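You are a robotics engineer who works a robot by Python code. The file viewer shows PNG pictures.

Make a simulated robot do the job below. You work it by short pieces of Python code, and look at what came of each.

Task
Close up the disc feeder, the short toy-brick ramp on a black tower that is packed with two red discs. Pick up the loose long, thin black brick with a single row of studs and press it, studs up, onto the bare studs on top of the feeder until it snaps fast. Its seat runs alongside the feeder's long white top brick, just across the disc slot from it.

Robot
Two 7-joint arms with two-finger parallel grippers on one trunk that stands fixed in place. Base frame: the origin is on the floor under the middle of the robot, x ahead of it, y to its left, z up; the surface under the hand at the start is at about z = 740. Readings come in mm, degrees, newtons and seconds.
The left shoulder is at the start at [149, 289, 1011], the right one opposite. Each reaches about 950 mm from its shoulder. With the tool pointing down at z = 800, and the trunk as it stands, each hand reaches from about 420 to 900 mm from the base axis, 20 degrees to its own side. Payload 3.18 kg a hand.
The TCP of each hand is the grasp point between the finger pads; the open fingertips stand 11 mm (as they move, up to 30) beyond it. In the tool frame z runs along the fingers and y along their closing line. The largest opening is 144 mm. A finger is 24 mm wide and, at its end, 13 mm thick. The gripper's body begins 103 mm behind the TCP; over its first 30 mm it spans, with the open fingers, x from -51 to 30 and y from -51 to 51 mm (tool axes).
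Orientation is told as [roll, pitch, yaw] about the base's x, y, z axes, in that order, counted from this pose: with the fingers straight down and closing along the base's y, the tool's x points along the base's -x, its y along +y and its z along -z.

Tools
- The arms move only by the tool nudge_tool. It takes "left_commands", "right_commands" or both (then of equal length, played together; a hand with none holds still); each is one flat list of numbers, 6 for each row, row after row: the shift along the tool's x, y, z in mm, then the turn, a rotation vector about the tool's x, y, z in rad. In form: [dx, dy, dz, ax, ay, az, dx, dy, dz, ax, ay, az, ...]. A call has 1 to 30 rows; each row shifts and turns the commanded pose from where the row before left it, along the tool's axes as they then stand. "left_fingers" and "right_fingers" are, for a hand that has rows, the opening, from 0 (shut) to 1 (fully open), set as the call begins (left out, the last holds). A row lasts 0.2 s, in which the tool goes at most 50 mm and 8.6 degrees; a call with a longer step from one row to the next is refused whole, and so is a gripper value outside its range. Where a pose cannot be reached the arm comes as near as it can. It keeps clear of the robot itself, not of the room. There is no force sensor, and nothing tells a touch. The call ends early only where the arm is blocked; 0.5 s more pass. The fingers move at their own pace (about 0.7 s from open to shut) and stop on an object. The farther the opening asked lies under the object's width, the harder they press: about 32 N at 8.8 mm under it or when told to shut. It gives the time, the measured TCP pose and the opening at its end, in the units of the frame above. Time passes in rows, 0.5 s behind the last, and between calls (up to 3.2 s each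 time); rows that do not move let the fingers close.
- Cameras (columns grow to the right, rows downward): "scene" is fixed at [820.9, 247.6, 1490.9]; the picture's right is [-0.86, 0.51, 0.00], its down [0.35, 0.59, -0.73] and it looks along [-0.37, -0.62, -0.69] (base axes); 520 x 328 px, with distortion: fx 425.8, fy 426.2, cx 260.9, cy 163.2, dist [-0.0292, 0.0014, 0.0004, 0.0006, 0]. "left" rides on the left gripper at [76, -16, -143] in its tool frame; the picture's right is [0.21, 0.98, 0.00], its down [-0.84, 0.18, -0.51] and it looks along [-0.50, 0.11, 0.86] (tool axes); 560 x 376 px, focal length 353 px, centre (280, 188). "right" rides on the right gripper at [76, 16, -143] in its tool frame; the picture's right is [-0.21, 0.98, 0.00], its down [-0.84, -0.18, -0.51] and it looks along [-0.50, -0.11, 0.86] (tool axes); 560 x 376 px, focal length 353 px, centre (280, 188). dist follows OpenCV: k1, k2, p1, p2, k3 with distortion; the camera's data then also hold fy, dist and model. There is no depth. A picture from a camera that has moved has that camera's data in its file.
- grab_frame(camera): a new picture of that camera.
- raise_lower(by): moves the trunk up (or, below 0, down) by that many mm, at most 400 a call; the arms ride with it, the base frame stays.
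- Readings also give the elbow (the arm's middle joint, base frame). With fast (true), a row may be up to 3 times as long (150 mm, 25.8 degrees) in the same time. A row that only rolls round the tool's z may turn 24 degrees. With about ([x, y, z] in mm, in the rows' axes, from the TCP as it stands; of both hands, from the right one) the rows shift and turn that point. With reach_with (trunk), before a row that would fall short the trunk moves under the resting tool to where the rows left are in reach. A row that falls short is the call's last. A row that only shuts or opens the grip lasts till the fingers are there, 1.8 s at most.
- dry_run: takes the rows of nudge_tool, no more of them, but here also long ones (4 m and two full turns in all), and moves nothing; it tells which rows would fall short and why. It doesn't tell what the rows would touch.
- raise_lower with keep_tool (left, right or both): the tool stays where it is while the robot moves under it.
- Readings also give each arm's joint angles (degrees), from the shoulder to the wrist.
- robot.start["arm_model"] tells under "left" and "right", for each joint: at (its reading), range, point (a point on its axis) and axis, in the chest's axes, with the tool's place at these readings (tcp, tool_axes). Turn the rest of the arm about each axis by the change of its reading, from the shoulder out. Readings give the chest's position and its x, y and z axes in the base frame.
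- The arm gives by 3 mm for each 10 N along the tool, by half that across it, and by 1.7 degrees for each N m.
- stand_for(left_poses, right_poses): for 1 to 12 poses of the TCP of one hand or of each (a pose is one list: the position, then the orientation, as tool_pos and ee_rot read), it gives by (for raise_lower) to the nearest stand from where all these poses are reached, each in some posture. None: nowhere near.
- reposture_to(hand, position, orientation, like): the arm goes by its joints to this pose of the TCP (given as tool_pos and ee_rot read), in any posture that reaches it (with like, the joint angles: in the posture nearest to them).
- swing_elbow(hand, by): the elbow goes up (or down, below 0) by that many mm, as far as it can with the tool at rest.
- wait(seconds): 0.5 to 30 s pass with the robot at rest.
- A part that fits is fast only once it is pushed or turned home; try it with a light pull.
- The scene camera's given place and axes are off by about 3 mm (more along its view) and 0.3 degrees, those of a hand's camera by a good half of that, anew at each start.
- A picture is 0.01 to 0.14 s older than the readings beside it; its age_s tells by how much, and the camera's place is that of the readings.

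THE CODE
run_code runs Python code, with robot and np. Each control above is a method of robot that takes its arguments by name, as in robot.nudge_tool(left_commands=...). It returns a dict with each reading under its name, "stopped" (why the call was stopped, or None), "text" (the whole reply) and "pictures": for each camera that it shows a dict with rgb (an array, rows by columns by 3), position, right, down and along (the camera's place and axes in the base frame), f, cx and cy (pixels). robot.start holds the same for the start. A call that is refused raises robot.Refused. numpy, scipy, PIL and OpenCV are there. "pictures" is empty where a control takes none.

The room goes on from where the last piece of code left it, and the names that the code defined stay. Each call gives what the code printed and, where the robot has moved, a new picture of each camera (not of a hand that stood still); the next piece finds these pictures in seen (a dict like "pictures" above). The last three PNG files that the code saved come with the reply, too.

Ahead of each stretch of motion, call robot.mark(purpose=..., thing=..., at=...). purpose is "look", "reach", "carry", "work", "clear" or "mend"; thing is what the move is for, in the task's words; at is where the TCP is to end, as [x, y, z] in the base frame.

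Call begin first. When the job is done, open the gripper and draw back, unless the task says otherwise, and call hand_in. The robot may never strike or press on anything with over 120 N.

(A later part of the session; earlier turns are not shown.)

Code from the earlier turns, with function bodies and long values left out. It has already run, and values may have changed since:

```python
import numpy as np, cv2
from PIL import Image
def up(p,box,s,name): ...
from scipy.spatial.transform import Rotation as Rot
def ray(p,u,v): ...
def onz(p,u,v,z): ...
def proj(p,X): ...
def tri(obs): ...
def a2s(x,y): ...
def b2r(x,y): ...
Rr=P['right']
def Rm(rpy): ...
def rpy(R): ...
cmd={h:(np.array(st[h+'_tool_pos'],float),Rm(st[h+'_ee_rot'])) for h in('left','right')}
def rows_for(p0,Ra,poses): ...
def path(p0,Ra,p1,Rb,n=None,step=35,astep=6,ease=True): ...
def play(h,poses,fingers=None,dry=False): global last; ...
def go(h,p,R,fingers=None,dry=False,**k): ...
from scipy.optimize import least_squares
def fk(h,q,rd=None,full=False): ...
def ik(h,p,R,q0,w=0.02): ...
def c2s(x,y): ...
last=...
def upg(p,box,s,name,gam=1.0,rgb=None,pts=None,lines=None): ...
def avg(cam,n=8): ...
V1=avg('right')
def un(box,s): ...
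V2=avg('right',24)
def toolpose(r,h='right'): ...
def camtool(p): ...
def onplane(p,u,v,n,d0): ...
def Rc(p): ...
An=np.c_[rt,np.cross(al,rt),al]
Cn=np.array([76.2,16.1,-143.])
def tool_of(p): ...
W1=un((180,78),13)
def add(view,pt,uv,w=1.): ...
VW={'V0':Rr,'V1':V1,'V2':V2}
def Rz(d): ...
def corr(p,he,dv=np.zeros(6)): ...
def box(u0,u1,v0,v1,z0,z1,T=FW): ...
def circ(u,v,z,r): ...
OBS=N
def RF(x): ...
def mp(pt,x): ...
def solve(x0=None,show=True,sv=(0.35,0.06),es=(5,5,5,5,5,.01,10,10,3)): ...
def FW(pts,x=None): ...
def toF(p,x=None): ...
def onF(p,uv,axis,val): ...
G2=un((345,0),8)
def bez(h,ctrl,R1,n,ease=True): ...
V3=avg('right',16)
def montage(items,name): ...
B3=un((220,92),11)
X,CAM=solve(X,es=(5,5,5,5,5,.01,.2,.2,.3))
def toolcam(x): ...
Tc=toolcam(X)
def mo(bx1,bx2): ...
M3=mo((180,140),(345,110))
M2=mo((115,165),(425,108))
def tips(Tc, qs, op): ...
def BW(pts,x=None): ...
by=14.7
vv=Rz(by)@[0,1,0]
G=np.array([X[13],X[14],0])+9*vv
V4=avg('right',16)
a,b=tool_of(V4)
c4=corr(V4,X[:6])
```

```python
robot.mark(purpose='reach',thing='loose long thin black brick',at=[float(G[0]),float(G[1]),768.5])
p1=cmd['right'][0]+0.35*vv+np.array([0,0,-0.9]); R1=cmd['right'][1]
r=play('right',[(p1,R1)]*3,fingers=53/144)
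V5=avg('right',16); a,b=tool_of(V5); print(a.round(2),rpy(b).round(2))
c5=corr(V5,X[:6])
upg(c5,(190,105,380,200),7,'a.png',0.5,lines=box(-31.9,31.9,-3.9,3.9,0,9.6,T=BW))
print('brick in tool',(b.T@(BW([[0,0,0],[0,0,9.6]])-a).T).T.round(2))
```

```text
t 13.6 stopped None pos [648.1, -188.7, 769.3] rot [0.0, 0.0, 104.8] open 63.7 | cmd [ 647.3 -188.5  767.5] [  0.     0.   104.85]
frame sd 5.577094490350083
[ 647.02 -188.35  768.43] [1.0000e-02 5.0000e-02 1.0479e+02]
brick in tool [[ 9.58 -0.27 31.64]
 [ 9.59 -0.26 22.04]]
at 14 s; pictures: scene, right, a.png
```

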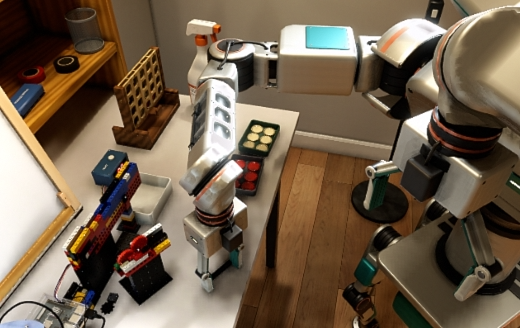

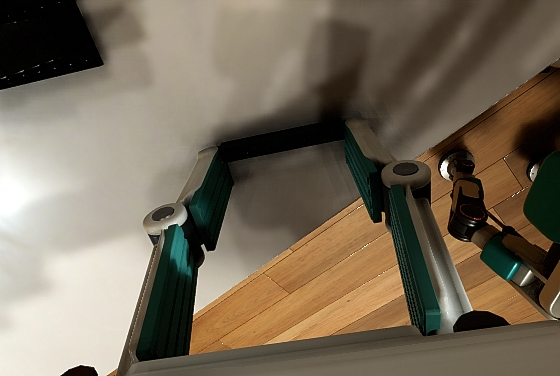

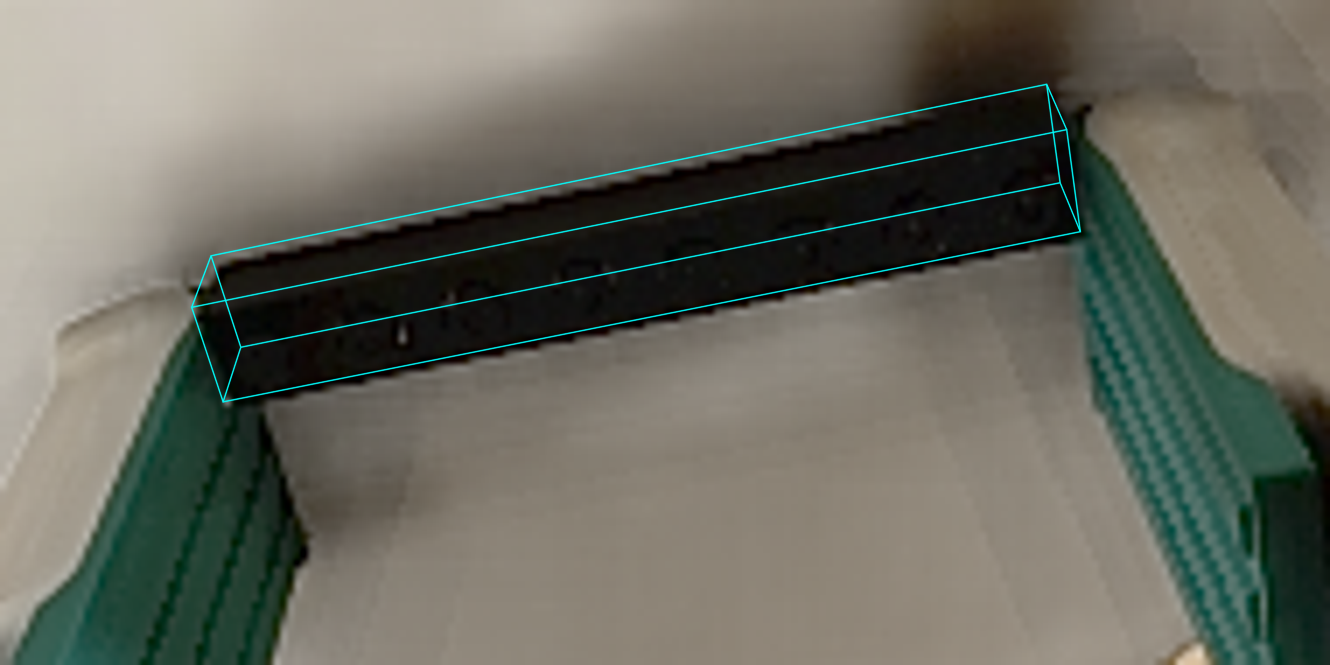

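```python
fy=X[9]; vv=Rz(fy)@[0,1,0]; uu=Rz(fy)@[1,0,0]
H=FW([32,9.1,0])+np.array([0,0,31.7+52]); print(H)
robot.mark(purpose='carry',thing='long thin black brick',at=[float(H[0]),float(H[1]),886])
p0=cmd['right'][0]
ps=bez('right',[[p0[0],p0[1],900],[p0[0]+20,p0[1]-5,H[2]+8],H],Rm([0,0,90+fy]),12)
print(np.round([p for p,_ in ps]))
r=play('right',ps); print(r['right_joint angles'])
V6=avg('right',24); a,b=tool_of(V6); print(a.round(2),rpy(b).round(2))
c6=corr(V6,X[:6]); E=X[20:26]
def model_lines():
    E=X[20:26]
    return box(.1+E[0],63.9+E[0],-19.9+E[1],-12.1+E[1],None,9.6+E[2])+box(.1,79.9,-3.9,3.9,None,0)+box(40.1+E[3],55.9+E[3],4.1+E[4],11.9+E[4],None,X[11])+box(.1+E[3],31.9+E[3],4.1+E[4],11.9+E[4],None,X[10])
upg(c6,(160,40,370,185),6,'a.png',0.5,lines=model_lines())
upg(c6,(160,40,370,185),6,'b.png',0.5)
```

```text
[ 751.18071355 -237.44922544  937.87834874]
[[ 648. -189.  790.]
 [ 648. -189.  815.]
 [ 650. -190.  841.]
 [ 654. -191.  865.]
 [ 660. -193.  887.]
 [ 668. -197.  905.]
 [ 678. -201.  919.]
 [ 691. -207.  929.]
 [ 706. -214.  935.]
 [ 722. -222.  938.]
 [ 737. -230.  939.]
 [ 751. -237.  938.]]
t 16.5 stopped None pos [751.0, -236.9, 938.1] rot [-0.1, 0.2, 104.8] open 63.7 | cmd [ 751.2 -237.4  937.9] [  0.     0.   104.75]
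[137.5, 25.1, -95.6, 62.6, -119.6, 124.7, 69.5]
frame sd 5.293816549257297
[ 751.38 -235.28  939.35] [ -0.     0.11 104.73]
at 17 s; pictures: scene, right, a.png, b.png
```

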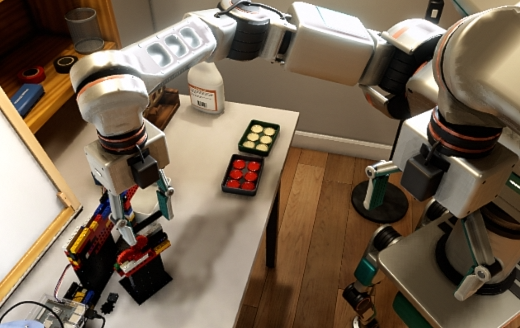

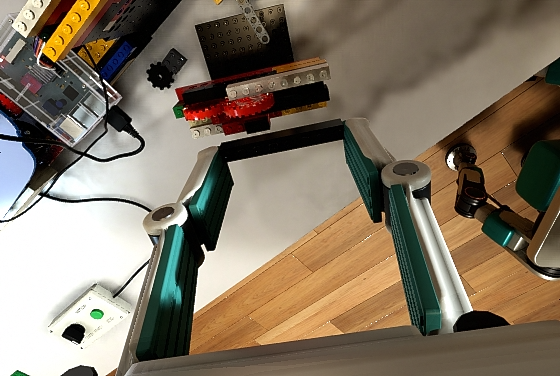

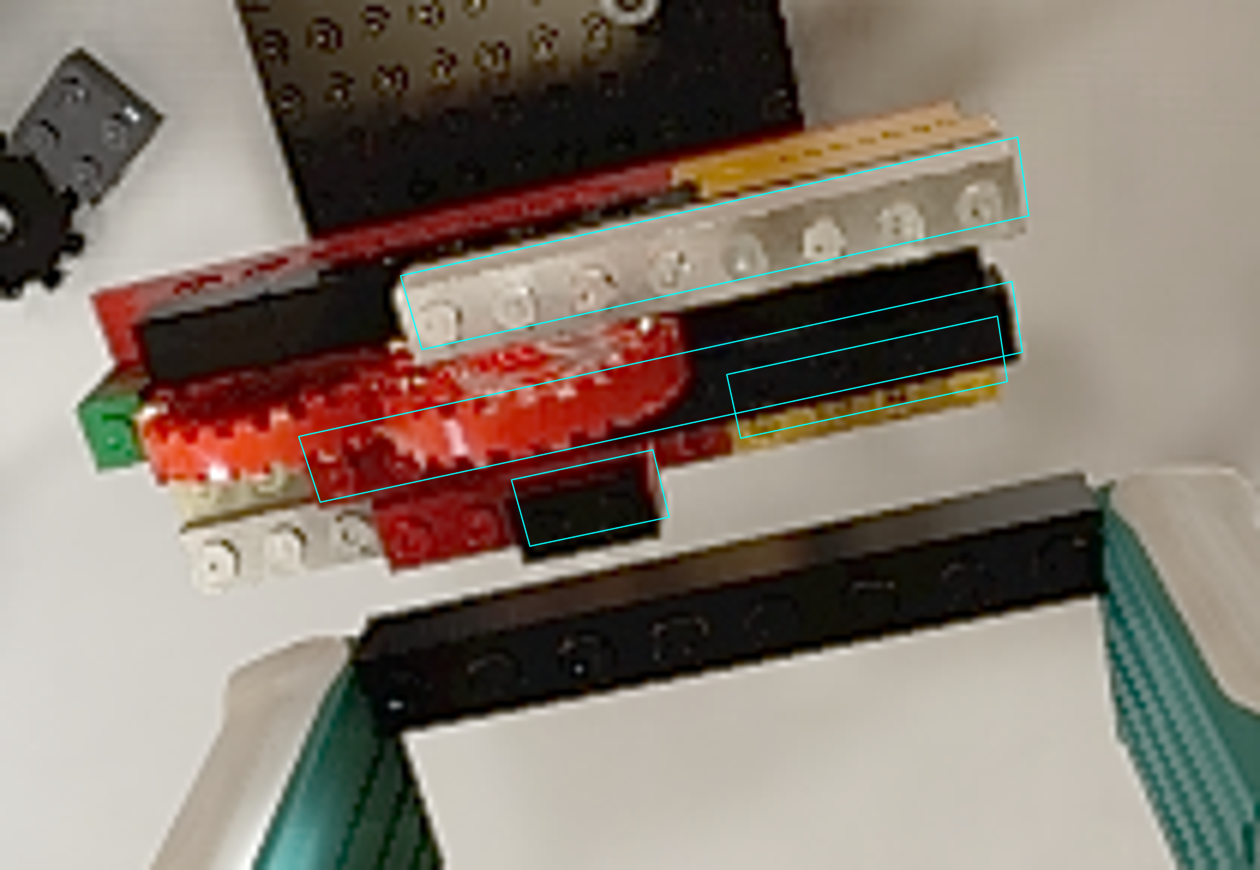

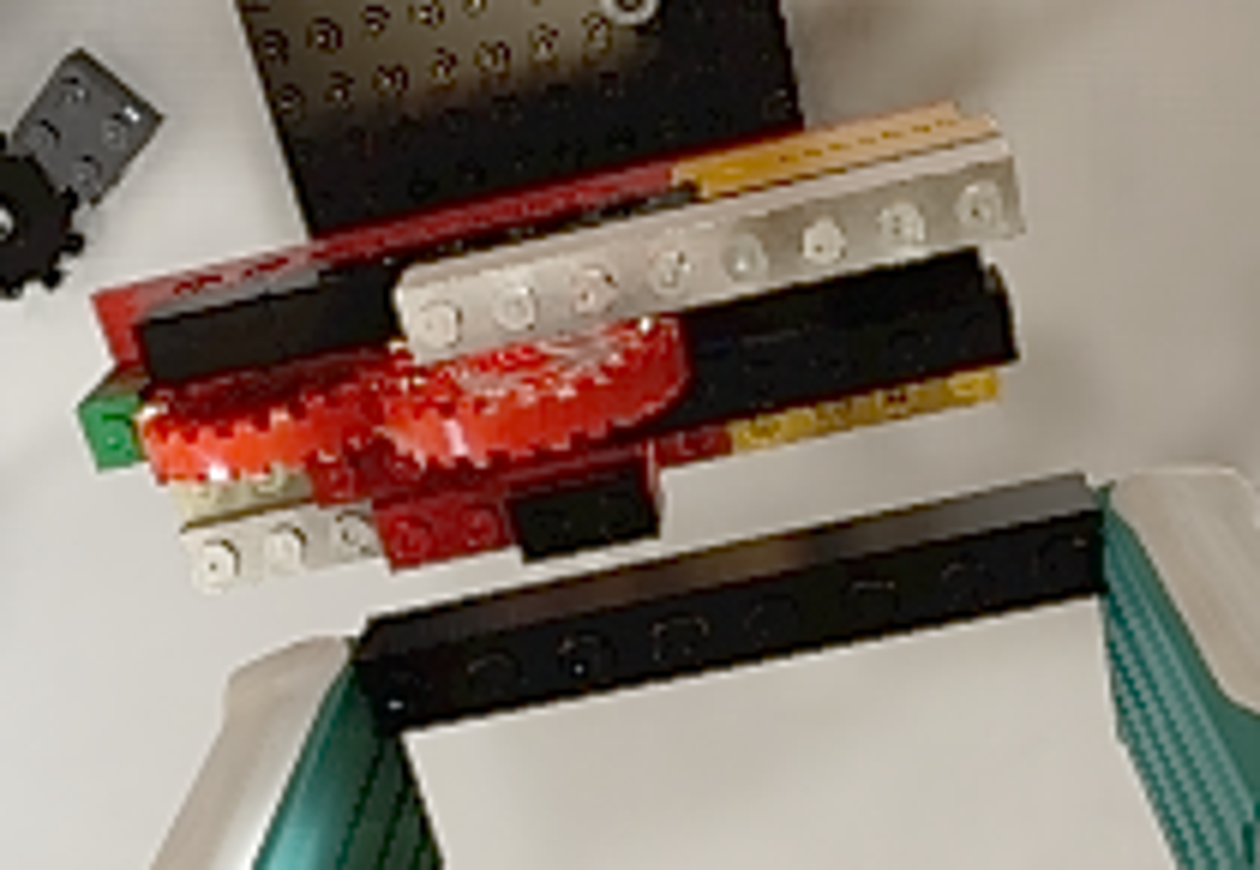

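```python
V6=avg('right',40)
upg(V6,(255,52,340,122),14,'a.png',0.5)
upg(V6,(180,70,285,142),12,'b.png',0.6)
upg(V6,(210,110,355,170),9,'c.png',0.5)
```

```text
frame sd 4.540250377076557
at 17 s; pictures: a.png, b.png, c.png
```

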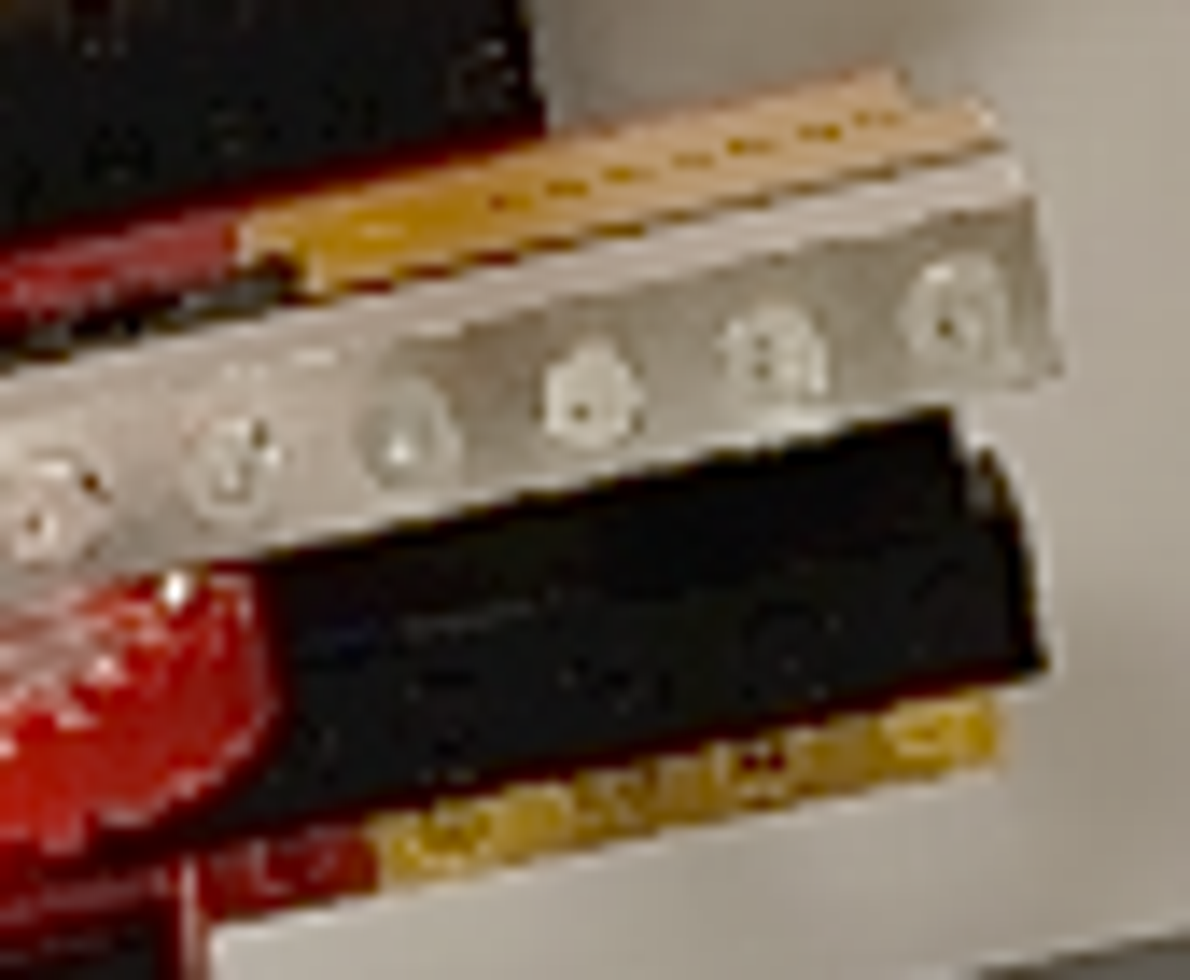

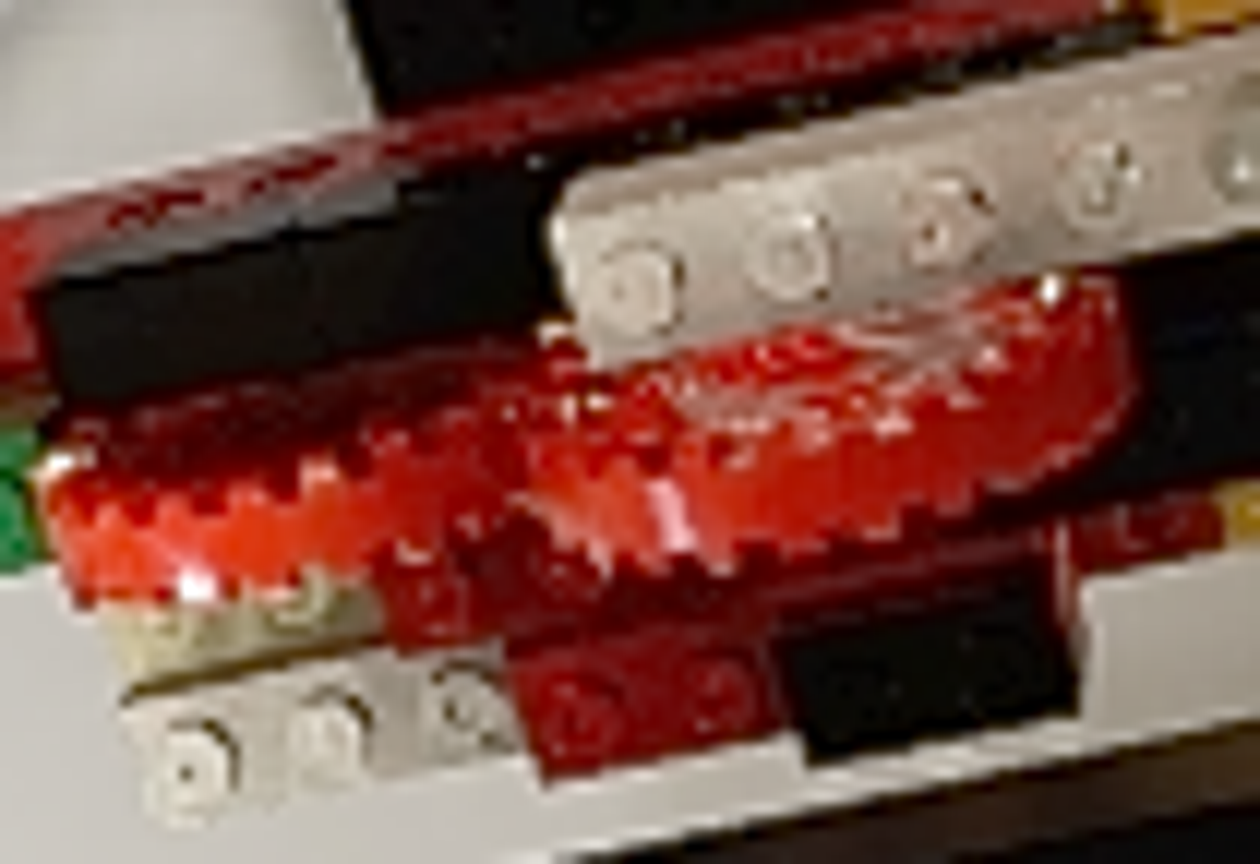

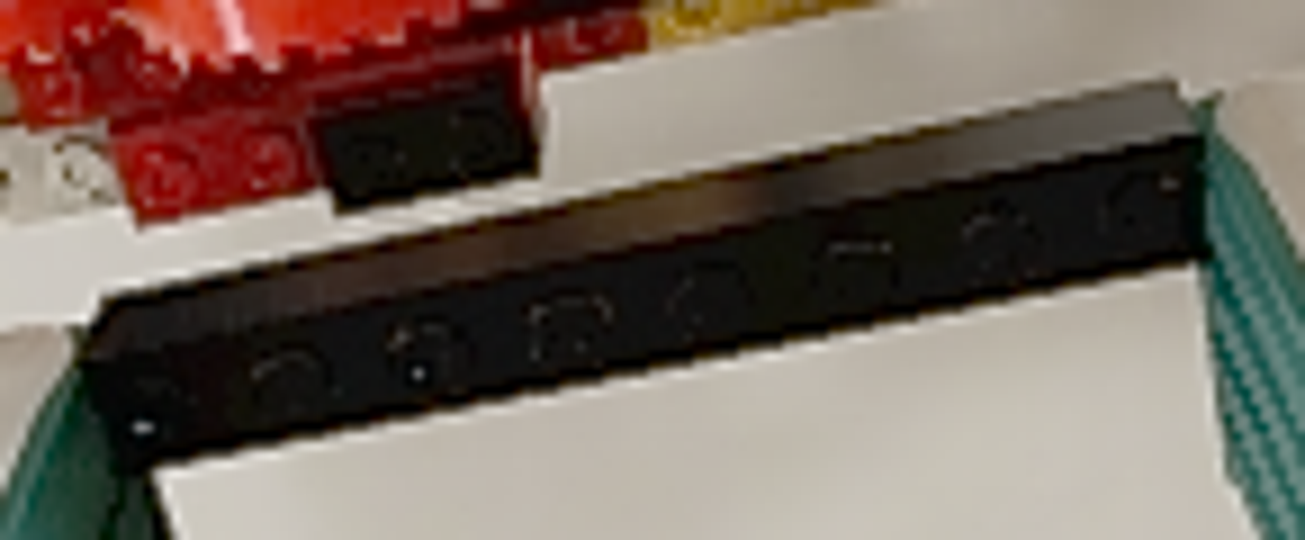

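```python
from scipy.ndimage import map_coordinates
def edge_pts(p,a,b,n=12,half=2.5,ch=None,minc=12):
    g=p['rgb'].astype(float); g=g@np.array([.299,.587,.114]) if ch is None else g@np.array(ch,float)
    a=np.array(a,float);b=np.array(b,float);d=(b-a)/np.linalg.norm(b-a);nn=np.array([-d[1],d[0]]);out=[]
    s=np.arange(-half,half+.01,.1)
    for t in np.linspace(0,1,n):
        c=a+(b-a)*t
        pr=np.mean([map_coordinates(g,[(c+d*k)[1]+s*nn[1],(c+d*k)[0]+s*nn[0]],order=3) for k in(-1,-.5,0,.5,1)],0)
        gr=np.abs(np.gradient(pr)); i=np.argmax(gr)
        if gr[i]*10<minc or i<3 or i>len(s)-4: continue
        m=(gr>gr[i]*.5)&(np.abs(s-s[i])<1.2)
        out.append(c+nn*(s[m]@gr[m]/gr[m].sum()))
    return np.array(out)
# poses: mean of command, TCP reading and camera reading
POSE={}
def setpose(n,p,cm,rd):
    a,b=tool_of(p); ts=[a,np.array(rd[0],float)]; Rs=[b,Rm(rd[1])]
    if cm is not None: ts.append(np.array(cm[0],float)); Rs.append(Rm(cm[1]))
    POSE[n]=(np.mean(ts,0),Rot.from_matrix(np.array(Rs)).mean().as_matrix()); VW[n]=p
setpose('V0',Rr,None,([477.5,-492.1,1052.9],[0,-.1,0]))
setpose('V1',V1,([715,-262,985],[0,0,105]),([715.7,-260.6,984.4],[.1,-.2,105.1]))
setpose('V2',V2,([732,-188,912],[0,0,190]),([731.7,-189.6,912.3],[.1,0,190]))
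setpose('V3',V3,([647.4,-188.6,800],[0,0,104.8]),([647.8,-188.4,800.7],[.1,-.1,104.7]))
setpose('V6',V6,([751.2,-237.4,937.9],[0,0,104.75]),([751,-236.9,938.1],[-.1,.2,104.8]))
# parameters
PAR=dict(he=(X[:6].copy(),np.zeros(6),[1.7]*3+[.2]*3),F=(X[6:10].copy(),None,None),Ft=(np.zeros(2),np.zeros(2),[.15,.15]),
 B=(X[13:17].copy(),None,None),P=(X[17:20].copy(),None,None),
 w=(np.array([-2,-.4,-.5]),np.zeros(3),[5,5,5]),y=(np.array([1,0,-14.8]),np.array([0,0,-14.]),[5,5,5]),b=(np.array([1,0,7.]),np.array([0,0,7.]),[5,5,5]),
 r=(np.array([1,0,0.]),np.zeros(3),[5,5,5]),o=(np.array([1,0,-5.]),np.array([0,0,-5.]),[5,5,5]),
 H=(np.array([9,-.3,31.7,0,0,0]),np.array([9,0,31.7,0,0,0]),[3,1,1.0,2,1,1]))
PT=[];LN=[]
for v,pt,uv,w in OBS:
    if pt[0]=='P': g,q='P',(79.8 if pt[1]==0 else 0,0,0)
    elif pt[0]=='B': g,q='B',pt[1:]
    elif isinstance(pt[2],str): g,q={'y':'y','b':'b','w':'o'}[pt[2][0]],(pt[0],pt[1],1.7*int(pt[2][1]))
    elif pt[1]<-10: g,q='w',pt
    elif pt[1]>4: g,q='r',pt
    else: g,q='s',pt
    PT.append((v,g,np.array(q,float),uv,w))
def addp(v,g,q,uv,w=1.): PT.append((v,g,np.array(q,float),np.array(uv,float),w))
def addl(v,g,q0,q1,pts,w=1.):
    if len(pts): LN.append((v,g,np.array([q0,q1],float),np.array(pts),w/np.sqrt(max(1,len(pts)/4))))
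def world(g,q,pr,pose=None):
    q=np.array(q,float); F=pr['F']; R=Rot.from_euler('xyz',[*pr['Ft'],F[3]],degrees=True).as_matrix()
    if g=='B': return q@Rz(pr['B'][3]).T+pr['B'][:3]
    if g=='P': return (q+pr['P'])@R.T+F[:3]
    if g=='H': # held brick: u=-tool y, v=-tool x, up=-tool z
        h=pr['H']; q=q@Rot.from_rotvec(np.radians(h[3:])).as_matrix().T
        t=q@np.array([[0,-1,0],[-1,0,0],[0,0,-1.]])+h[:3]; return t@pose[1].T+pose[0]
    if g!='s': q=q+pr[g]
    return q@R.T+F[:3]
def camof(n,pr):
    t,R=POSE[n]; dv=pr['d'+n]; t=t+dv[:3]; R=Rot.from_rotvec(np.radians(dv[3:])).as_matrix()@R; he=pr['he']
    M=R@Rot.from_rotvec(np.radians(he[3:6])).as_matrix()@An
    return dict(VW[n],position=t+R@(Cn+he[:3]),right=M[:,0],down=M[:,1],along=M[:,2]),(t,R)
def BA(show=True):
    for n in POSE: PAR.setdefault('d'+n,(np.zeros(6),np.zeros(6),[.5]*3+[.08]*3))
    keys=list(PAR); sz=[len(PAR[k][0]) for k in keys]; ix=np.cumsum([0]+sz)
    un_=lambda x:{k:x[ix[i]:ix[i+1]] for i,k in enumerate(keys)}
    grp={}
    for o in PT: grp.setdefault((o[0],o[1]),[]).append(o)
    grp={k:(np.array([o[2] for o in v]),np.array([o[3] for o in v]),np.array([o[4] for o in v])) for k,v in grp.items()}
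    def f(x,rep=False):
        pr=un_(x); cs={n:camof(n,pr) for n in POSE}; r=[]
        for (v,g),(q,uv,w) in grp.items():
            e=proj(cs[v][0],world(g,q,pr,cs[v][1]))-uv; r.append((e*w[:,None]/.3).ravel())
            if rep:
                for qq,ee in zip(q,e):
                    if np.linalg.norm(ee)>.85: print('  pt',v,g,qq,ee.round(2))
        for v,g,q,pts,w in LN:
            a,b=proj(cs[v][0],world(g,q,pr,cs[v][1])); d=(b-a)/np.linalg.norm(b-a); e=(pts-a)@np.array([-d[1],d[0]]); r.append(e*w/.25)
            if rep and (rep==2 or abs(e.mean())>.3): print('  ln',v,g,q.tolist(),len(e),e.mean().round(2),e.std().round(2))
        for k in keys:
            if PAR[k][1] is not None: r.append((pr[k]-PAR[k][1])/np.array(PAR[k][2]))
        return np.concatenate(r)
    s=least_squares(f,np.concatenate([PAR[k][0] for k in keys]),loss='soft_l1',f_scale=2.)
    pr=un_(s.x); cov=np.linalg.inv(s.jac.T@s.jac); sd=un_(np.sqrt(np.diag(cov)))
    for k in keys: PAR[k]=(pr[k].copy(),)+PAR[k][1:]
    if show:
        for k in keys: print(k,pr[k].round(2),'sd',sd[k].round(2))
        f(s.x,show); print('cost',s.cost)
    global _un,_x,_cov; _un,_x,_cov=un_,s.x,cov
    return pr
def rel(n,pr,q=[[-31.9,0,0],[0,0,0],[31.9,0,0]]):
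    F=pr['F']; R=Rot.from_euler('xyz',[*pr['Ft'],F[3]],degrees=True).as_matrix()
    return (world('H',q,pr,camof(n,pr)[1])-F[:3])@R
def relsd(n):
    b=rel(n,_un(_x)).ravel(); J=np.array([(rel(n,_un(_x+1e-4*e)).ravel()-b)/1e-4 for e in np.eye(len(_x))]).T
    return np.sqrt(np.diag(J@_cov@J.T)).reshape(-1,3)
a6=un((255,52),14); b6=un((180,70),12); c6_=un((210,110),9); y3=un((0,0),9)
for i,uv in enumerate([a6(958,308),a6(775,355),a6(592,398),a6(408,435),b6(1103,182),b6(945,222),b6(790,256),b6(637,291)]): addp('V6','w',(4+8*i,-16,11.3),uv,.8)
addp('V6','w',(.1,-12.1,9.6),a6(1063,378),.7); addp('V6','w',(.1,-19.9,9.6),a6(1035,197),.7); addp('V6','w',(63.9,-12.1,9.6),b6(595,373),.7); addp('V6','w',(63.9,-19.9,9.6),b6(547,225),.6)
addp('V6','s',(.1,3.9,0),a6(1050,672),.8); addp('V6','s',(79.9,3.9,0),b6(398,660),.5); addp('V6','s',(76,0,1.7),b6(432,600),.4)
addp('V6','y',(.1,11.9,0),a6(1003,765),.5); addp('V6','y',(31.9,11.9,0),a6(385,893),.4)
addp('V6','r',(71.9,11.9,0),b6(545,790),.7); addp('V6','r',(68,8,1.7),b6(580,725),.6); addp('V6','r',(60,8,1.7),b6(718,692),.6)
addp('V6','b',(55.9,11.9,0),b6(810,770),.7); addp('V6','b',(40.1,11.9,0),b6(1080,712),.7)
for u_,q in[(76,(468,705)),(84,(330,738)),(92,(192,770))]: addp('V6','o',(u_,8,1.7),b6(*q),.6)
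addp('V3','y',(4,8,1.7),y3(140,575),.5); addp('V3','y',(.1,11.9,0),y3(352,658),.4); addp('V3','y',(.1,4.1,0),y3(212,412),.4)
addl('V6','w',(0,-12.1,9.6),(64,-12.1,9.6),edge_pts(V6,a6(300,548),a6(920,410)))
addl('V6','s',(0,3.9,0),(64,3.9,0),edge_pts(V6,a6(400,812),a6(1030,678),half=1.8))
addl('V6','s',(.1,-3.9,0),(.1,3.9,0),edge_pts(V6,a6(1032,550),a6(1045,640),n=4))
addl('V1','s',(0,3.9,0),(64,3.9,0),edge_pts(V1,W1(780,532),W1(1190,450),half=1.5))
addl('V2','s',(0,-3.9,0),(64,-3.9,0),edge_pts(V2,G2(410,950),G2(425,1070),n=5))
addl('V2','s',(.1,-3.9,0),(.1,3.9,0),edge_pts(V2,G2(345,1150),G2(415,1132),n=4))
def add_held(n,p):
    addl(n,'H',(-31.9,-3.9,0),(31.9,-3.9,0),edge_pts(p,c6_(130,293),c6_(1150,83),n=24))
    addl(n,'H',(-31.9,3.9,9.6),(31.9,3.9,9.6),edge_pts(p,c6_(180,463),c6_(1170,266),n=24))
add_held('V6',V6)
addl('V6','H',(-31.9,-3.9,9.6),(31.9,-3.9,9.6),edge_pts(V6,c6_(800,218),c6_(1180,140),n=10,minc=5),.7)
addp('V6','H',(31.9,-3.9,0),c6_(102,298),.8); addp('V6','H',(-31.9,-3.9,0),c6_(1176,78),.8); addp('V6','H',(-31.9,-3.9,9.6),c6_(1204,135),.6)
pr=BA(2); print(rel('V6',pr).round(2),relsd('V6').round(2))
```

```text
he [ 2.43 -2.07 -0.   -0.12  0.11  0.2 ] sd [0.58 0.57 1.   0.09 0.1  0.16]
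F [ 723.07 -254.57  853.11   14.81] sd [0.45 0.43 1.06 0.18]
Ft [0.01 0.01] sd [0.15 0.13]
B [ 650.55 -197.42  736.81   14.87] sd [0.47 0.42 1.18 0.24]
P [  18.44  -51.65 -113.78] sd [0.66 0.49 2.11]
w [-1.57 -0.17  0.75] sd [0.08 0.07 0.19]
y [  1.64   0.   -13.22] sd [0.15 0.11 0.35]
b [1.46 0.11 8.7 ] sd [0.14 0.12 0.38]
r [1.53 0.04 3.13] sd [0.11 0.11 0.38]
o [ 1.53  0.04 -3.48] sd [0.14 0.14 0.44]
H [ 8.85 -0.21 31.7   1.4  -0.27 -0.22] sd [0.51 0.42 0.88 0.65 0.82 0.36]
dV0 [ 0.11 -0.18  0.01 -0.02 -0.02 -0.03] sd [0.5  0.49 0.49 0.08 0.08 0.08]
dV1 [-0.49 -0.31 -0.05 -0.01  0.04  0.01] sd [0.34 0.36 0.4  0.07 0.07 0.07]
dV2 [ 0.14  0.36  0.09 -0.   -0.02 -0.01] sd [0.45 0.51 0.36 0.08 0.08 0.07]
dV3 [ 0.15  0.05  0.17  0.   -0.   -0.  ] sd [0.36 0.36 0.4  0.07 0.08 0.08]
dV6 [ 0.04  0.08 -0.22 -0.01  0.    0.01] sd [0.31 0.33 0.38 0.08 0.08 0.07]
  pt V2 b [55.9  4.1  0. ] [ 0.22 -1.02]
  pt V6 w [ 36.  -16.   11.3] [-0.51  0.77]
  ln V6 w [[0.0, -12.1, 9.6], [64.0, -12.1, 9.6]] 12 -0.07 0.1
  ln V6 s [[0.0, 3.9, 0.0], [64.0, 3.9, 0.0]] 12 -0.04 0.12
  ln V6 s [[0.1, -3.9, 0.0], [0.1, 3.9, 0.0]] 4 -0.02 0.13
  ln V1 s [[0.0, 3.9, 0.0], [64.0, 3.9, 0.0]] 12 0.0 0.14
  ln V2 s [[0.0, -3.9, 0.0], [64.0, -3.9, 0.0]] 5 0.02 0.19
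  ln V2 s [[0.1, -3.9, 0.0], [0.1, 3.9, 0.0]] 4 0.0 0.08
  ln V6 H [[-31.9, -3.9, 0.0], [31.9, -3.9, 0.0]] 24 0.02 0.05
  ln V6 H [[-31.9, 3.9, 9.6], [31.9, 3.9, 9.6]] 24 0.11 0.08
  ln V6 H [[-31.9, -3.9, 9.6], [31.9, -3.9, 9.6]] 9 -0.04 0.07
cost 43.29477974144805
[[ 0.18  1.57 53.27]
 [32.08  1.42 53.44]
 [63.98  1.27 53.61]] [[0.21 0.42 1.02]
 [0.21 0.33 0.78]
 [0.21 0.35 0.77]]
at 17 s; pictures: none, as the robot has not moved
```

```python
setpose('V4',V4,([647.44,-188.86,768.4],[0,0,104.85]),([648,-188.6,769.3],[.2,-.1,104.8]))
def auto_line(n,g,q0,q1,t0=.05,t1=.95,k=16,w=1.,half=2.,minc=12,ch=None,pr_=None):
    pr_=pr_ or {kk:PAR[kk][0] for kk in PAR}
    pr_.setdefault('d'+n,np.zeros(6)); c,pose=camof(n,pr_)
    q0=np.array(q0,float);q1=np.array(q1,float)
    a,b=proj(c,world(g,[q0+(q1-q0)*t0,q0+(q1-q0)*t1],pr_,pose))
    pts=edge_pts(VW[n],a,b,n=k,half=half,minc=minc,ch=ch); addl(n,g,q0,q1,pts,w); return len(pts)
for n in('V3','V4'):
    print(auto_line(n,'B',(-31.9,-3.9,0),(31.9,-3.9,0),.15,.95,minc=6),auto_line(n,'B',(-31.9,3.9,9.6),(31.9,3.9,9.6)),
      auto_line(n,'B',(31.9,-3.9,9.6),(31.9,3.9,9.6),.2,.8,k=6),auto_line(n,'B',(-31.9,-3.9,9.6),(-31.9,3.9,9.6),.2,.8,k=6))
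# silhouette widths in the hand before and after the grip
for nm,p in(('V4',V4),('V5',V5),('V6',V6)):
    e1=edge_pts(p,c6_(130,293),c6_(900,135),n=16,minc=5); e2=edge_pts(p,c6_(180,463),c6_(1170,266),n=16)
    print(nm,[np.polyval(np.polyfit(e[:,0],e[:,1],1),[230,280,330]).round(2) for e in(e1,e2)])
# camera motion V4->V5 from the fixed base plate
for nm,p in(('V4',V4),('V5',V5)):
    e1=edge_pts(p,(5,88),(98,66),n=16); e2=edge_pts(p,(76,4),(101,60),n=12)
    print(nm,np.polyval(np.polyfit(e1[:,0],e1[:,1],1),[10,90]).round(2),np.polyval(np.polyfit(e2[:,1],e2[:,0],1),[5,60]).round(2))
pr=BA(2); print(rel('V6',pr).round(2),relsd('V6').round(2))
c,(t,R)=camof('V4',pr); print('brick in tool at V4',((world('B',[[-31.9,0,0],[31.9,0,0]],pr)-t)@R).round(2))
```

```text
16 16 6 6
16 16 6 6
V4 [array([140.1 , 129.71, 119.31]), array([161.16, 151.16, 141.16])]
V5 [array([140.33, 130.02, 119.71]), array([161.41, 151.47, 141.54])]
V6 [array([140.4 , 130.15, 119.9 ]), array([161.24, 151.34, 141.45])]
V4 [87.19 68.09] [ 76.43 101.43]
V5 [87.11 68.1 ] [ 76.95 101.91]
he [ 2.41 -2.25  0.01 -0.13  0.09  0.15] sd [0.53 0.54 1.   0.09 0.09 0.15]
F [ 723.01 -254.53  853.32   14.87] sd [0.44 0.42 1.06 0.17]
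Ft [0.01 0.02] sd [0.15 0.13]
B [ 650.61 -197.59  737.68   14.88] sd [0.43 0.4  1.07 0.2 ]
P [  18.4   -51.57 -113.62] sd [0.66 0.49 2.08]
w [-1.57 -0.16  0.73] sd [0.08 0.06 0.18]
y [  1.65   0.   -13.17] sd [0.15 0.11 0.34]
b [1.46 0.11 8.67] sd [0.14 0.12 0.38]
r [1.52 0.03 3.1 ] sd [0.11 0.11 0.38]
o [ 1.51  0.04 -3.51] sd [0.14 0.14 0.44]
H [ 8.74 -0.28 31.69  1.43 -0.28 -0.19] sd [0.49 0.41 0.88 0.65 0.82 0.36]
dV0 [ 0.11 -0.2  -0.   -0.03 -0.01 -0.03] sd [0.5  0.49 0.49 0.08 0.08 0.08]
dV1 [-0.53 -0.38 -0.03 -0.01  0.03  0.01] sd [0.33 0.35 0.39 0.07 0.07 0.07]
dV2 [ 0.14  0.36  0.18 -0.02  0.    0.  ] sd [0.45 0.51 0.36 0.08 0.07 0.07]
dV3 [ 0.12 -0.03  0.25 -0.01 -0.   -0.  ] sd [0.3  0.29 0.34 0.07 0.08 0.07]
dV6 [-0.05  0.04 -0.13 -0.01  0.    0.01] sd [0.29 0.31 0.37 0.08 0.08 0.07]
dV4 [ 0.15  0.21 -0.27 -0.01 -0.   -0.  ] sd [0.3  0.31 0.37 0.08 0.08 0.08]
  pt V2 b [55.9  4.1  0. ] [ 0.22 -1.03]
  pt V6 w [ 36.  -16.   11.3] [-0.51  0.77]
  ln V6 w [[0.0, -12.1, 9.6], [64.0, -12.1, 9.6]] 12 -0.07 0.1
  ln V6 s [[0.0, 3.9, 0.0], [64.0, 3.9, 0.0]] 12 -0.04 0.12
  ln V6 s [[0.1, -3.9, 0.0], [0.1, 3.9, 0.0]] 4 -0.01 0.13
  ln V1 s [[0.0, 3.9, 0.0], [64.0, 3.9, 0.0]] 12 -0.0 0.14
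  ln V2 s [[0.0, -3.9, 0.0], [64.0, -3.9, 0.0]] 5 0.03 0.19
  ln V2 s [[0.1, -3.9, 0.0], [0.1, 3.9, 0.0]] 4 0.01 0.08
  ln V6 H [[-31.9, -3.9, 0.0], [31.9, -3.9, 0.0]] 24 0.02 0.05
  ln V6 H [[-31.9, 3.9, 9.6], [31.9, 3.9, 9.6]] 24 0.11 0.08
  ln V6 H [[-31.9, -3.9, 9.6], [31.9, -3.9, 9.6]] 9 -0.04 0.07
  ln V3 B [[-31.9, -3.9, 0.0], [31.9, -3.9, 0.0]] 16 -0.13 0.1
  ln V3 B [[-31.9, 3.9, 9.6], [31.9, 3.9, 9.6]] 16 0.1 0.11
  ln V3 B [[31.9, -3.9, 9.6], [31.9, 3.9, 9.6]] 6 0.13 0.04
  ln V3 B [[-31.9, -3.9, 9.6], [-31.9, 3.9, 9.6]] 6 -0.04 0.13
  ln V4 B [[-31.9, -3.9, 0.0], [31.9, -3.9, 0.0]] 16 -0.11 0.1
  ln V4 B [[-31.9, 3.9, 9.6], [31.9, 3.9, 9.6]] 16 0.12 0.09
  ln V4 B [[31.9, -3.9, 9.6], [31.9, 3.9, 9.6]] 6 0.05 0.04
  ln V4 B [[-31.9, -3.9, 9.6], [-31.9, 3.9, 9.6]] 6 -0.05 0.15
cost 50.21928903790553
[[ 0.19  1.59 53.15]
 [32.09  1.43 53.33]
 [63.99  1.26 53.51]] [[0.2  0.42 1.02]
 [0.21 0.33 0.77]
 [0.21 0.34 0.76]]
brick in tool at V4 [[  9.33  31.32  31.27]
 [  9.22 -32.48  31.11]]
at 17 s; pictures: none, as the robot has not moved
```

```python
PAR['he']=(PAR['he'][0],np.zeros(6),[1.7,1.7,.01,.2,.2,.2])
PAR['H']=(PAR['H'][0],np.array([9,0,30.8,0,0,0]),[3,1,.4,.25,.3,1])
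pr=BA(0); print(pr['H'].round(2),pr['F'].round(2)); print(rel('V6',pr).round(2),relsd('V6').round(2))
def Wf(q): return world('s',q,pr)
def circ(u,v,z,r,a0=0,a1=np.pi): a=np.linspace(a0,a1,40); return Wf(np.c_[u+r*np.cos(a),v+0*a,z+r*np.sin(a)])
Ls=[circ(51,-4.6,9,16),circ(51,-11.6,9,16),circ(81,-4.6,-3,16),circ(81,-11.6,-3,16)]
upg(camof('V6',pr)[0],(180,70,285,142),12,'a.png',0.8,lines=Ls)
upg(camof('V2',pr)[0],(375,0,435,100),12,'b.png',0.8,lines=Ls)
```

```text
[ 9.05 -0.26 31.19  0.26 -0.   -0.  ] [ 723.   -254.53  853.32   14.87]
[[ 0.17  1.17 53.81]
 [32.07  1.12 53.83]
 [63.97  1.06 53.86]] [[0.2  0.28 0.57]
 [0.2  0.26 0.54]
 [0.2  0.28 0.56]]
at 17 s; pictures: a.png, b.png
```

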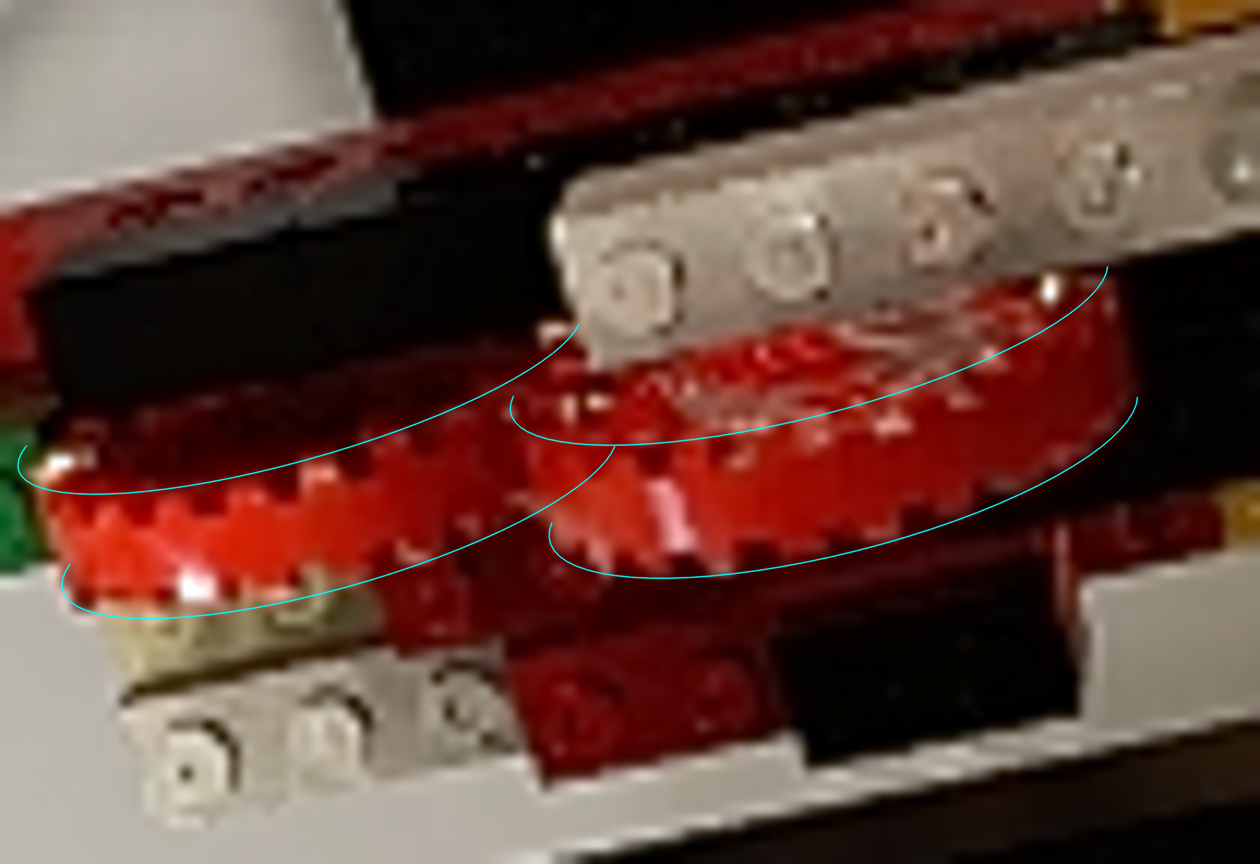

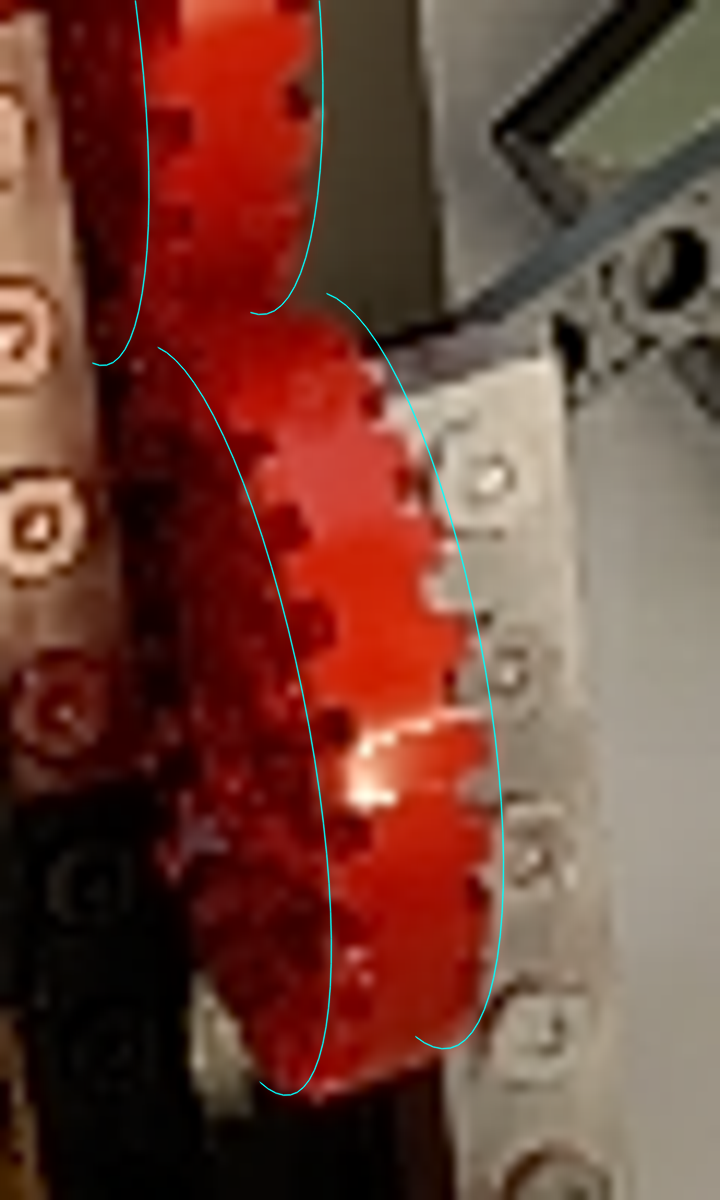

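```python
fy=pr['F'][3]; vv=Rz(fy)@[0,1,0]; uu=Rz(fy)@[1,0,0]; zz=np.array([0,0,1.])
p1=cmd['right'][0]-0.4*vv-0.07*uu-39.8*zz
robot.mark(purpose='carry',thing='long thin black brick',at=[float(p1[0]),float(p1[1]),884.5])
r=go('right',p1,Rm([0,0,104.85]),n=7)
def snap(n,k=32):
    p=avg('right',k); setpose(n,p,(cmd['right'][0],rpy(cmd['right'][1])),(last['right_tool_pos'],last['right_ee_rot'])); 
    a,b=tool_of(p); print('cam-tool',a.round(2),rpy(b).round(2)); return p
V7=snap('V7')
upg(V7,(170,70,370,185),7,'a.png',0.5)
```

```text
t 18.4 stopped None pos [751.6, -237.7, 897.9] rot [-0.2, 0.2, 104.8] open 63.7 | cmd [ 751.2 -237.9  898.1] [  0.     0.   104.85]
frame sd 3.911520974691051
cam-tool [ 750.79 -238.67  897.78] [ -0.19   0.28 104.77]
at 18 s; pictures: scene, right, a.png
```

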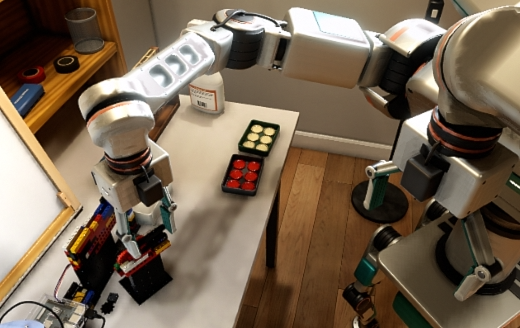

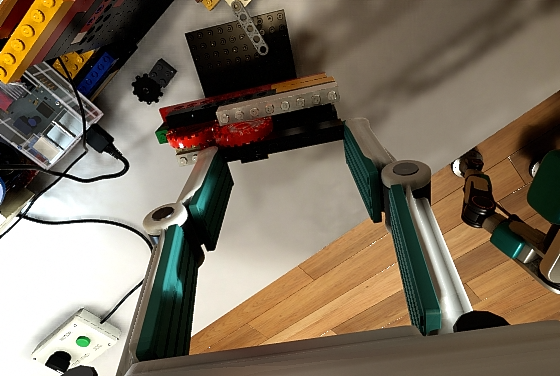

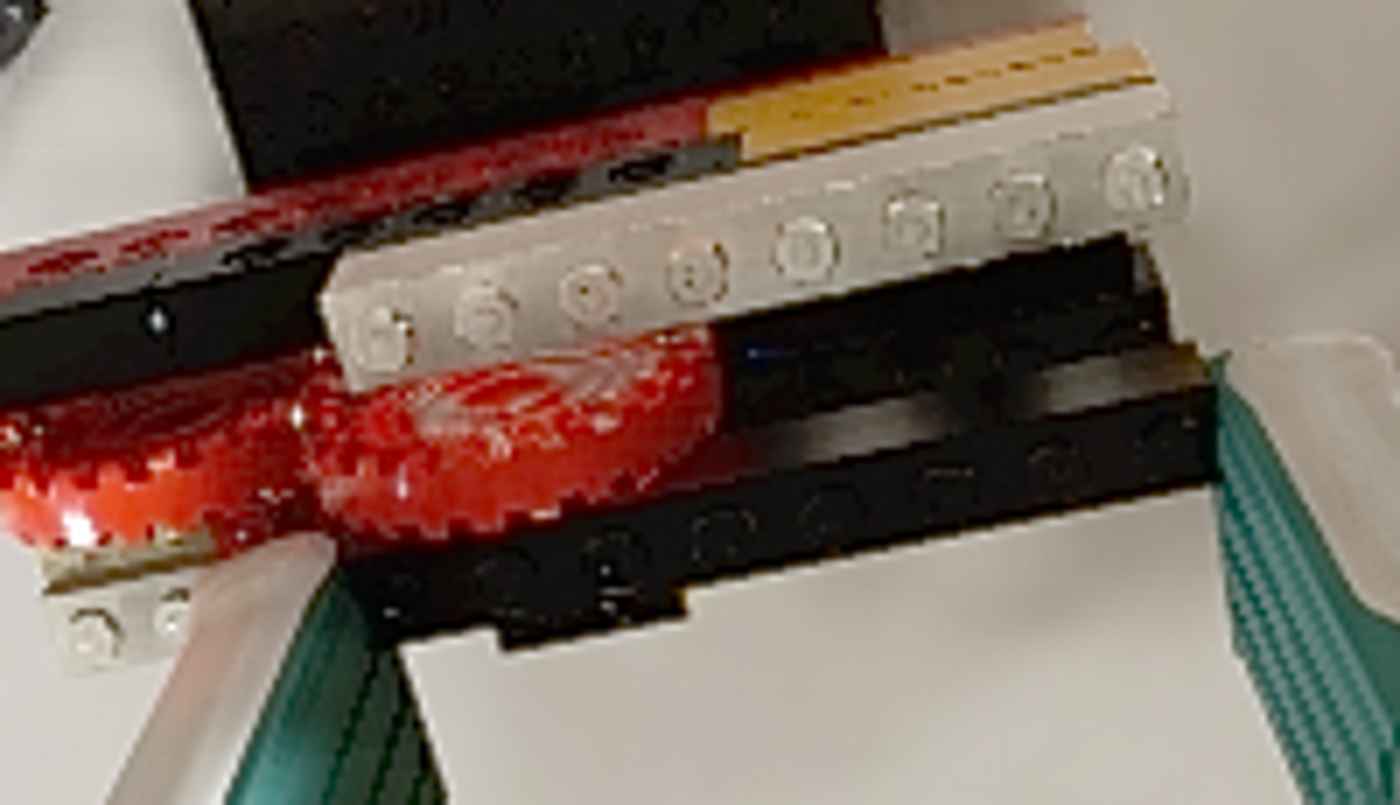

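```python
a7=un((170,70),7)
for i,q in enumerate([(1136,178),(1024,205),(913,228),(806,251),(697,275),(591,294),(487,318),(384,340)]): addp('V7','w',(4+8*i,-16,11.3),a7(*q),.8)
addp('V7','w',(63.9,-12.1,9.6),a7(352,396),.6); addp('V7','w',(63.9,-19.9,9.6),a7(319,298),.6); addp('V7','w',(.1,-19.9,9.6),a7(1175,113),.4)
addp('V7','b',(55.9,11.9,0),a7(503,654),.7); addp('V7','b',(40.1,11.9,0),a7(691,617),.7)
addp('V7','o',(92,8,1.7),a7(93,636),.6)
addl('V7','w',(0,-12.1,9.6),(64,-12.1,9.6),edge_pts(V7,a7(740,320),a7(1110,236)))
addl('V7','b',(40,11.9,0),(56,11.9,0),edge_pts(V7,a7(520,651),a7(675,620),n=8))
addl('V6','b',(40,11.9,0),(56,11.9,0),edge_pts(V6,b6(835,765),b6(1055,718),n=8))
addl('V7','s',(.1,-3.9,0),(.1,3.9,0),edge_pts(V7,a7(1166,298),a7(1171,332),n=3))
addl('V7','H',(-31.9,3.9,9.6),(31.9,3.9,9.6),np.r_[edge_pts(V7,a7(420,644),a7(485,630),n=4),edge_pts(V7,a7(710,585),a7(1190,490),n=16)])
for n in('V6','V7','V1'): upg(VW[n],(150,0,310,90),4,'_%s.png'%n,.6)
Image.fromarray(np.vstack([np.array(Image.open('_%s.png'%n)) for n in('V6','V7')])).save('b.png')
import os
for n in('V6','V7','V1'): os.remove('_%s.png'%n)
pr=BA(1); print(rel('V7',pr).round(2),relsd('V7').round(2))
def lines_all(n):
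    c,pose=camof(n,pr); Tw=lambda g:(lambda q:world(g,q,pr,pose))
    return box(.1,63.9,-19.9,-12.1,None,9.6,Tw('w'))+box(.1,63.9,-3.9,3.9,None,0,Tw('s'))+box(40.1,55.9,4.1,11.9,None,0,Tw('b'))+box(-31.9,31.9,-3.9,3.9,0,9.6,Tw('H'))
upg(camof('V7',pr)[0],(205,80,355,170),9,'a.png',0.5,lines=lines_all('V7'))
```

```text
he [ 2.41 -2.25 -0.   -0.13  0.09  0.15] sd [0.52 0.53 0.01 0.09 0.09 0.14]
F [ 723.05 -254.52  853.28   14.89] sd [0.42 0.41 0.33 0.16]
Ft [0.03 0.02] sd [0.15 0.13]
B [ 650.63 -197.59  737.65   14.89] sd [0.43 0.4  0.42 0.19]
P [  18.39  -51.63 -113.69] sd [0.65 0.49 2.06]
w [-1.6  -0.16  0.71] sd [0.07 0.06 0.18]
y [  1.64   0.   -13.18] sd [0.15 0.11 0.34]
b [1.46 0.13 8.77] sd [0.12 0.1  0.28]
r [1.51 0.03 3.08] sd [0.11 0.11 0.38]
o [ 1.49  0.01 -3.67] sd [0.13 0.13 0.4 ]
H [ 9.060e+00 -2.700e-01  3.129e+01  2.900e-01 -1.000e-02 -1.000e-02] sd [0.44 0.4  0.39 0.28 0.29 0.22]
dV0 [ 0.11 -0.2   0.   -0.03 -0.01 -0.04] sd [0.5  0.49 0.49 0.08 0.08 0.08]
dV1 [-0.53 -0.36 -0.06 -0.    0.04  0.01] sd [0.31 0.33 0.39 0.07 0.07 0.07]
dV2 [ 0.15  0.38  0.14 -0.02  0.    0.01] sd [0.45 0.51 0.34 0.08 0.07 0.06]
dV3 [ 0.13 -0.01  0.22 -0.   -0.   -0.  ] sd [0.28 0.28 0.34 0.07 0.08 0.07]
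dV6 [-0.04  0.06 -0.18 -0.01  0.    0.01] sd [0.26 0.28 0.35 0.08 0.08 0.07]
dV4 [ 0.17  0.22 -0.3  -0.01 -0.   -0.  ] sd [0.29 0.3  0.37 0.08 0.08 0.08]
dV7 [-0.04 -0.08  0.17 -0.01  0.   -0.01] sd [0.25 0.27 0.34 0.08 0.08 0.07]
  pt V2 b [55.9  4.1  0. ] [ 0.22 -0.98]
  pt V6 w [ 36.  -16.   11.3] [-0.5   0.76]
cost 63.199137503187394
[[-0.21 -0.5  13.47]
 [31.69 -0.56 13.56]
 [63.59 -0.61 13.65]] [[0.14 0.24 0.57]
 [0.14 0.21 0.53]
 [0.14 0.23 0.55]]
at 18 s; pictures: b.png, a.png
```

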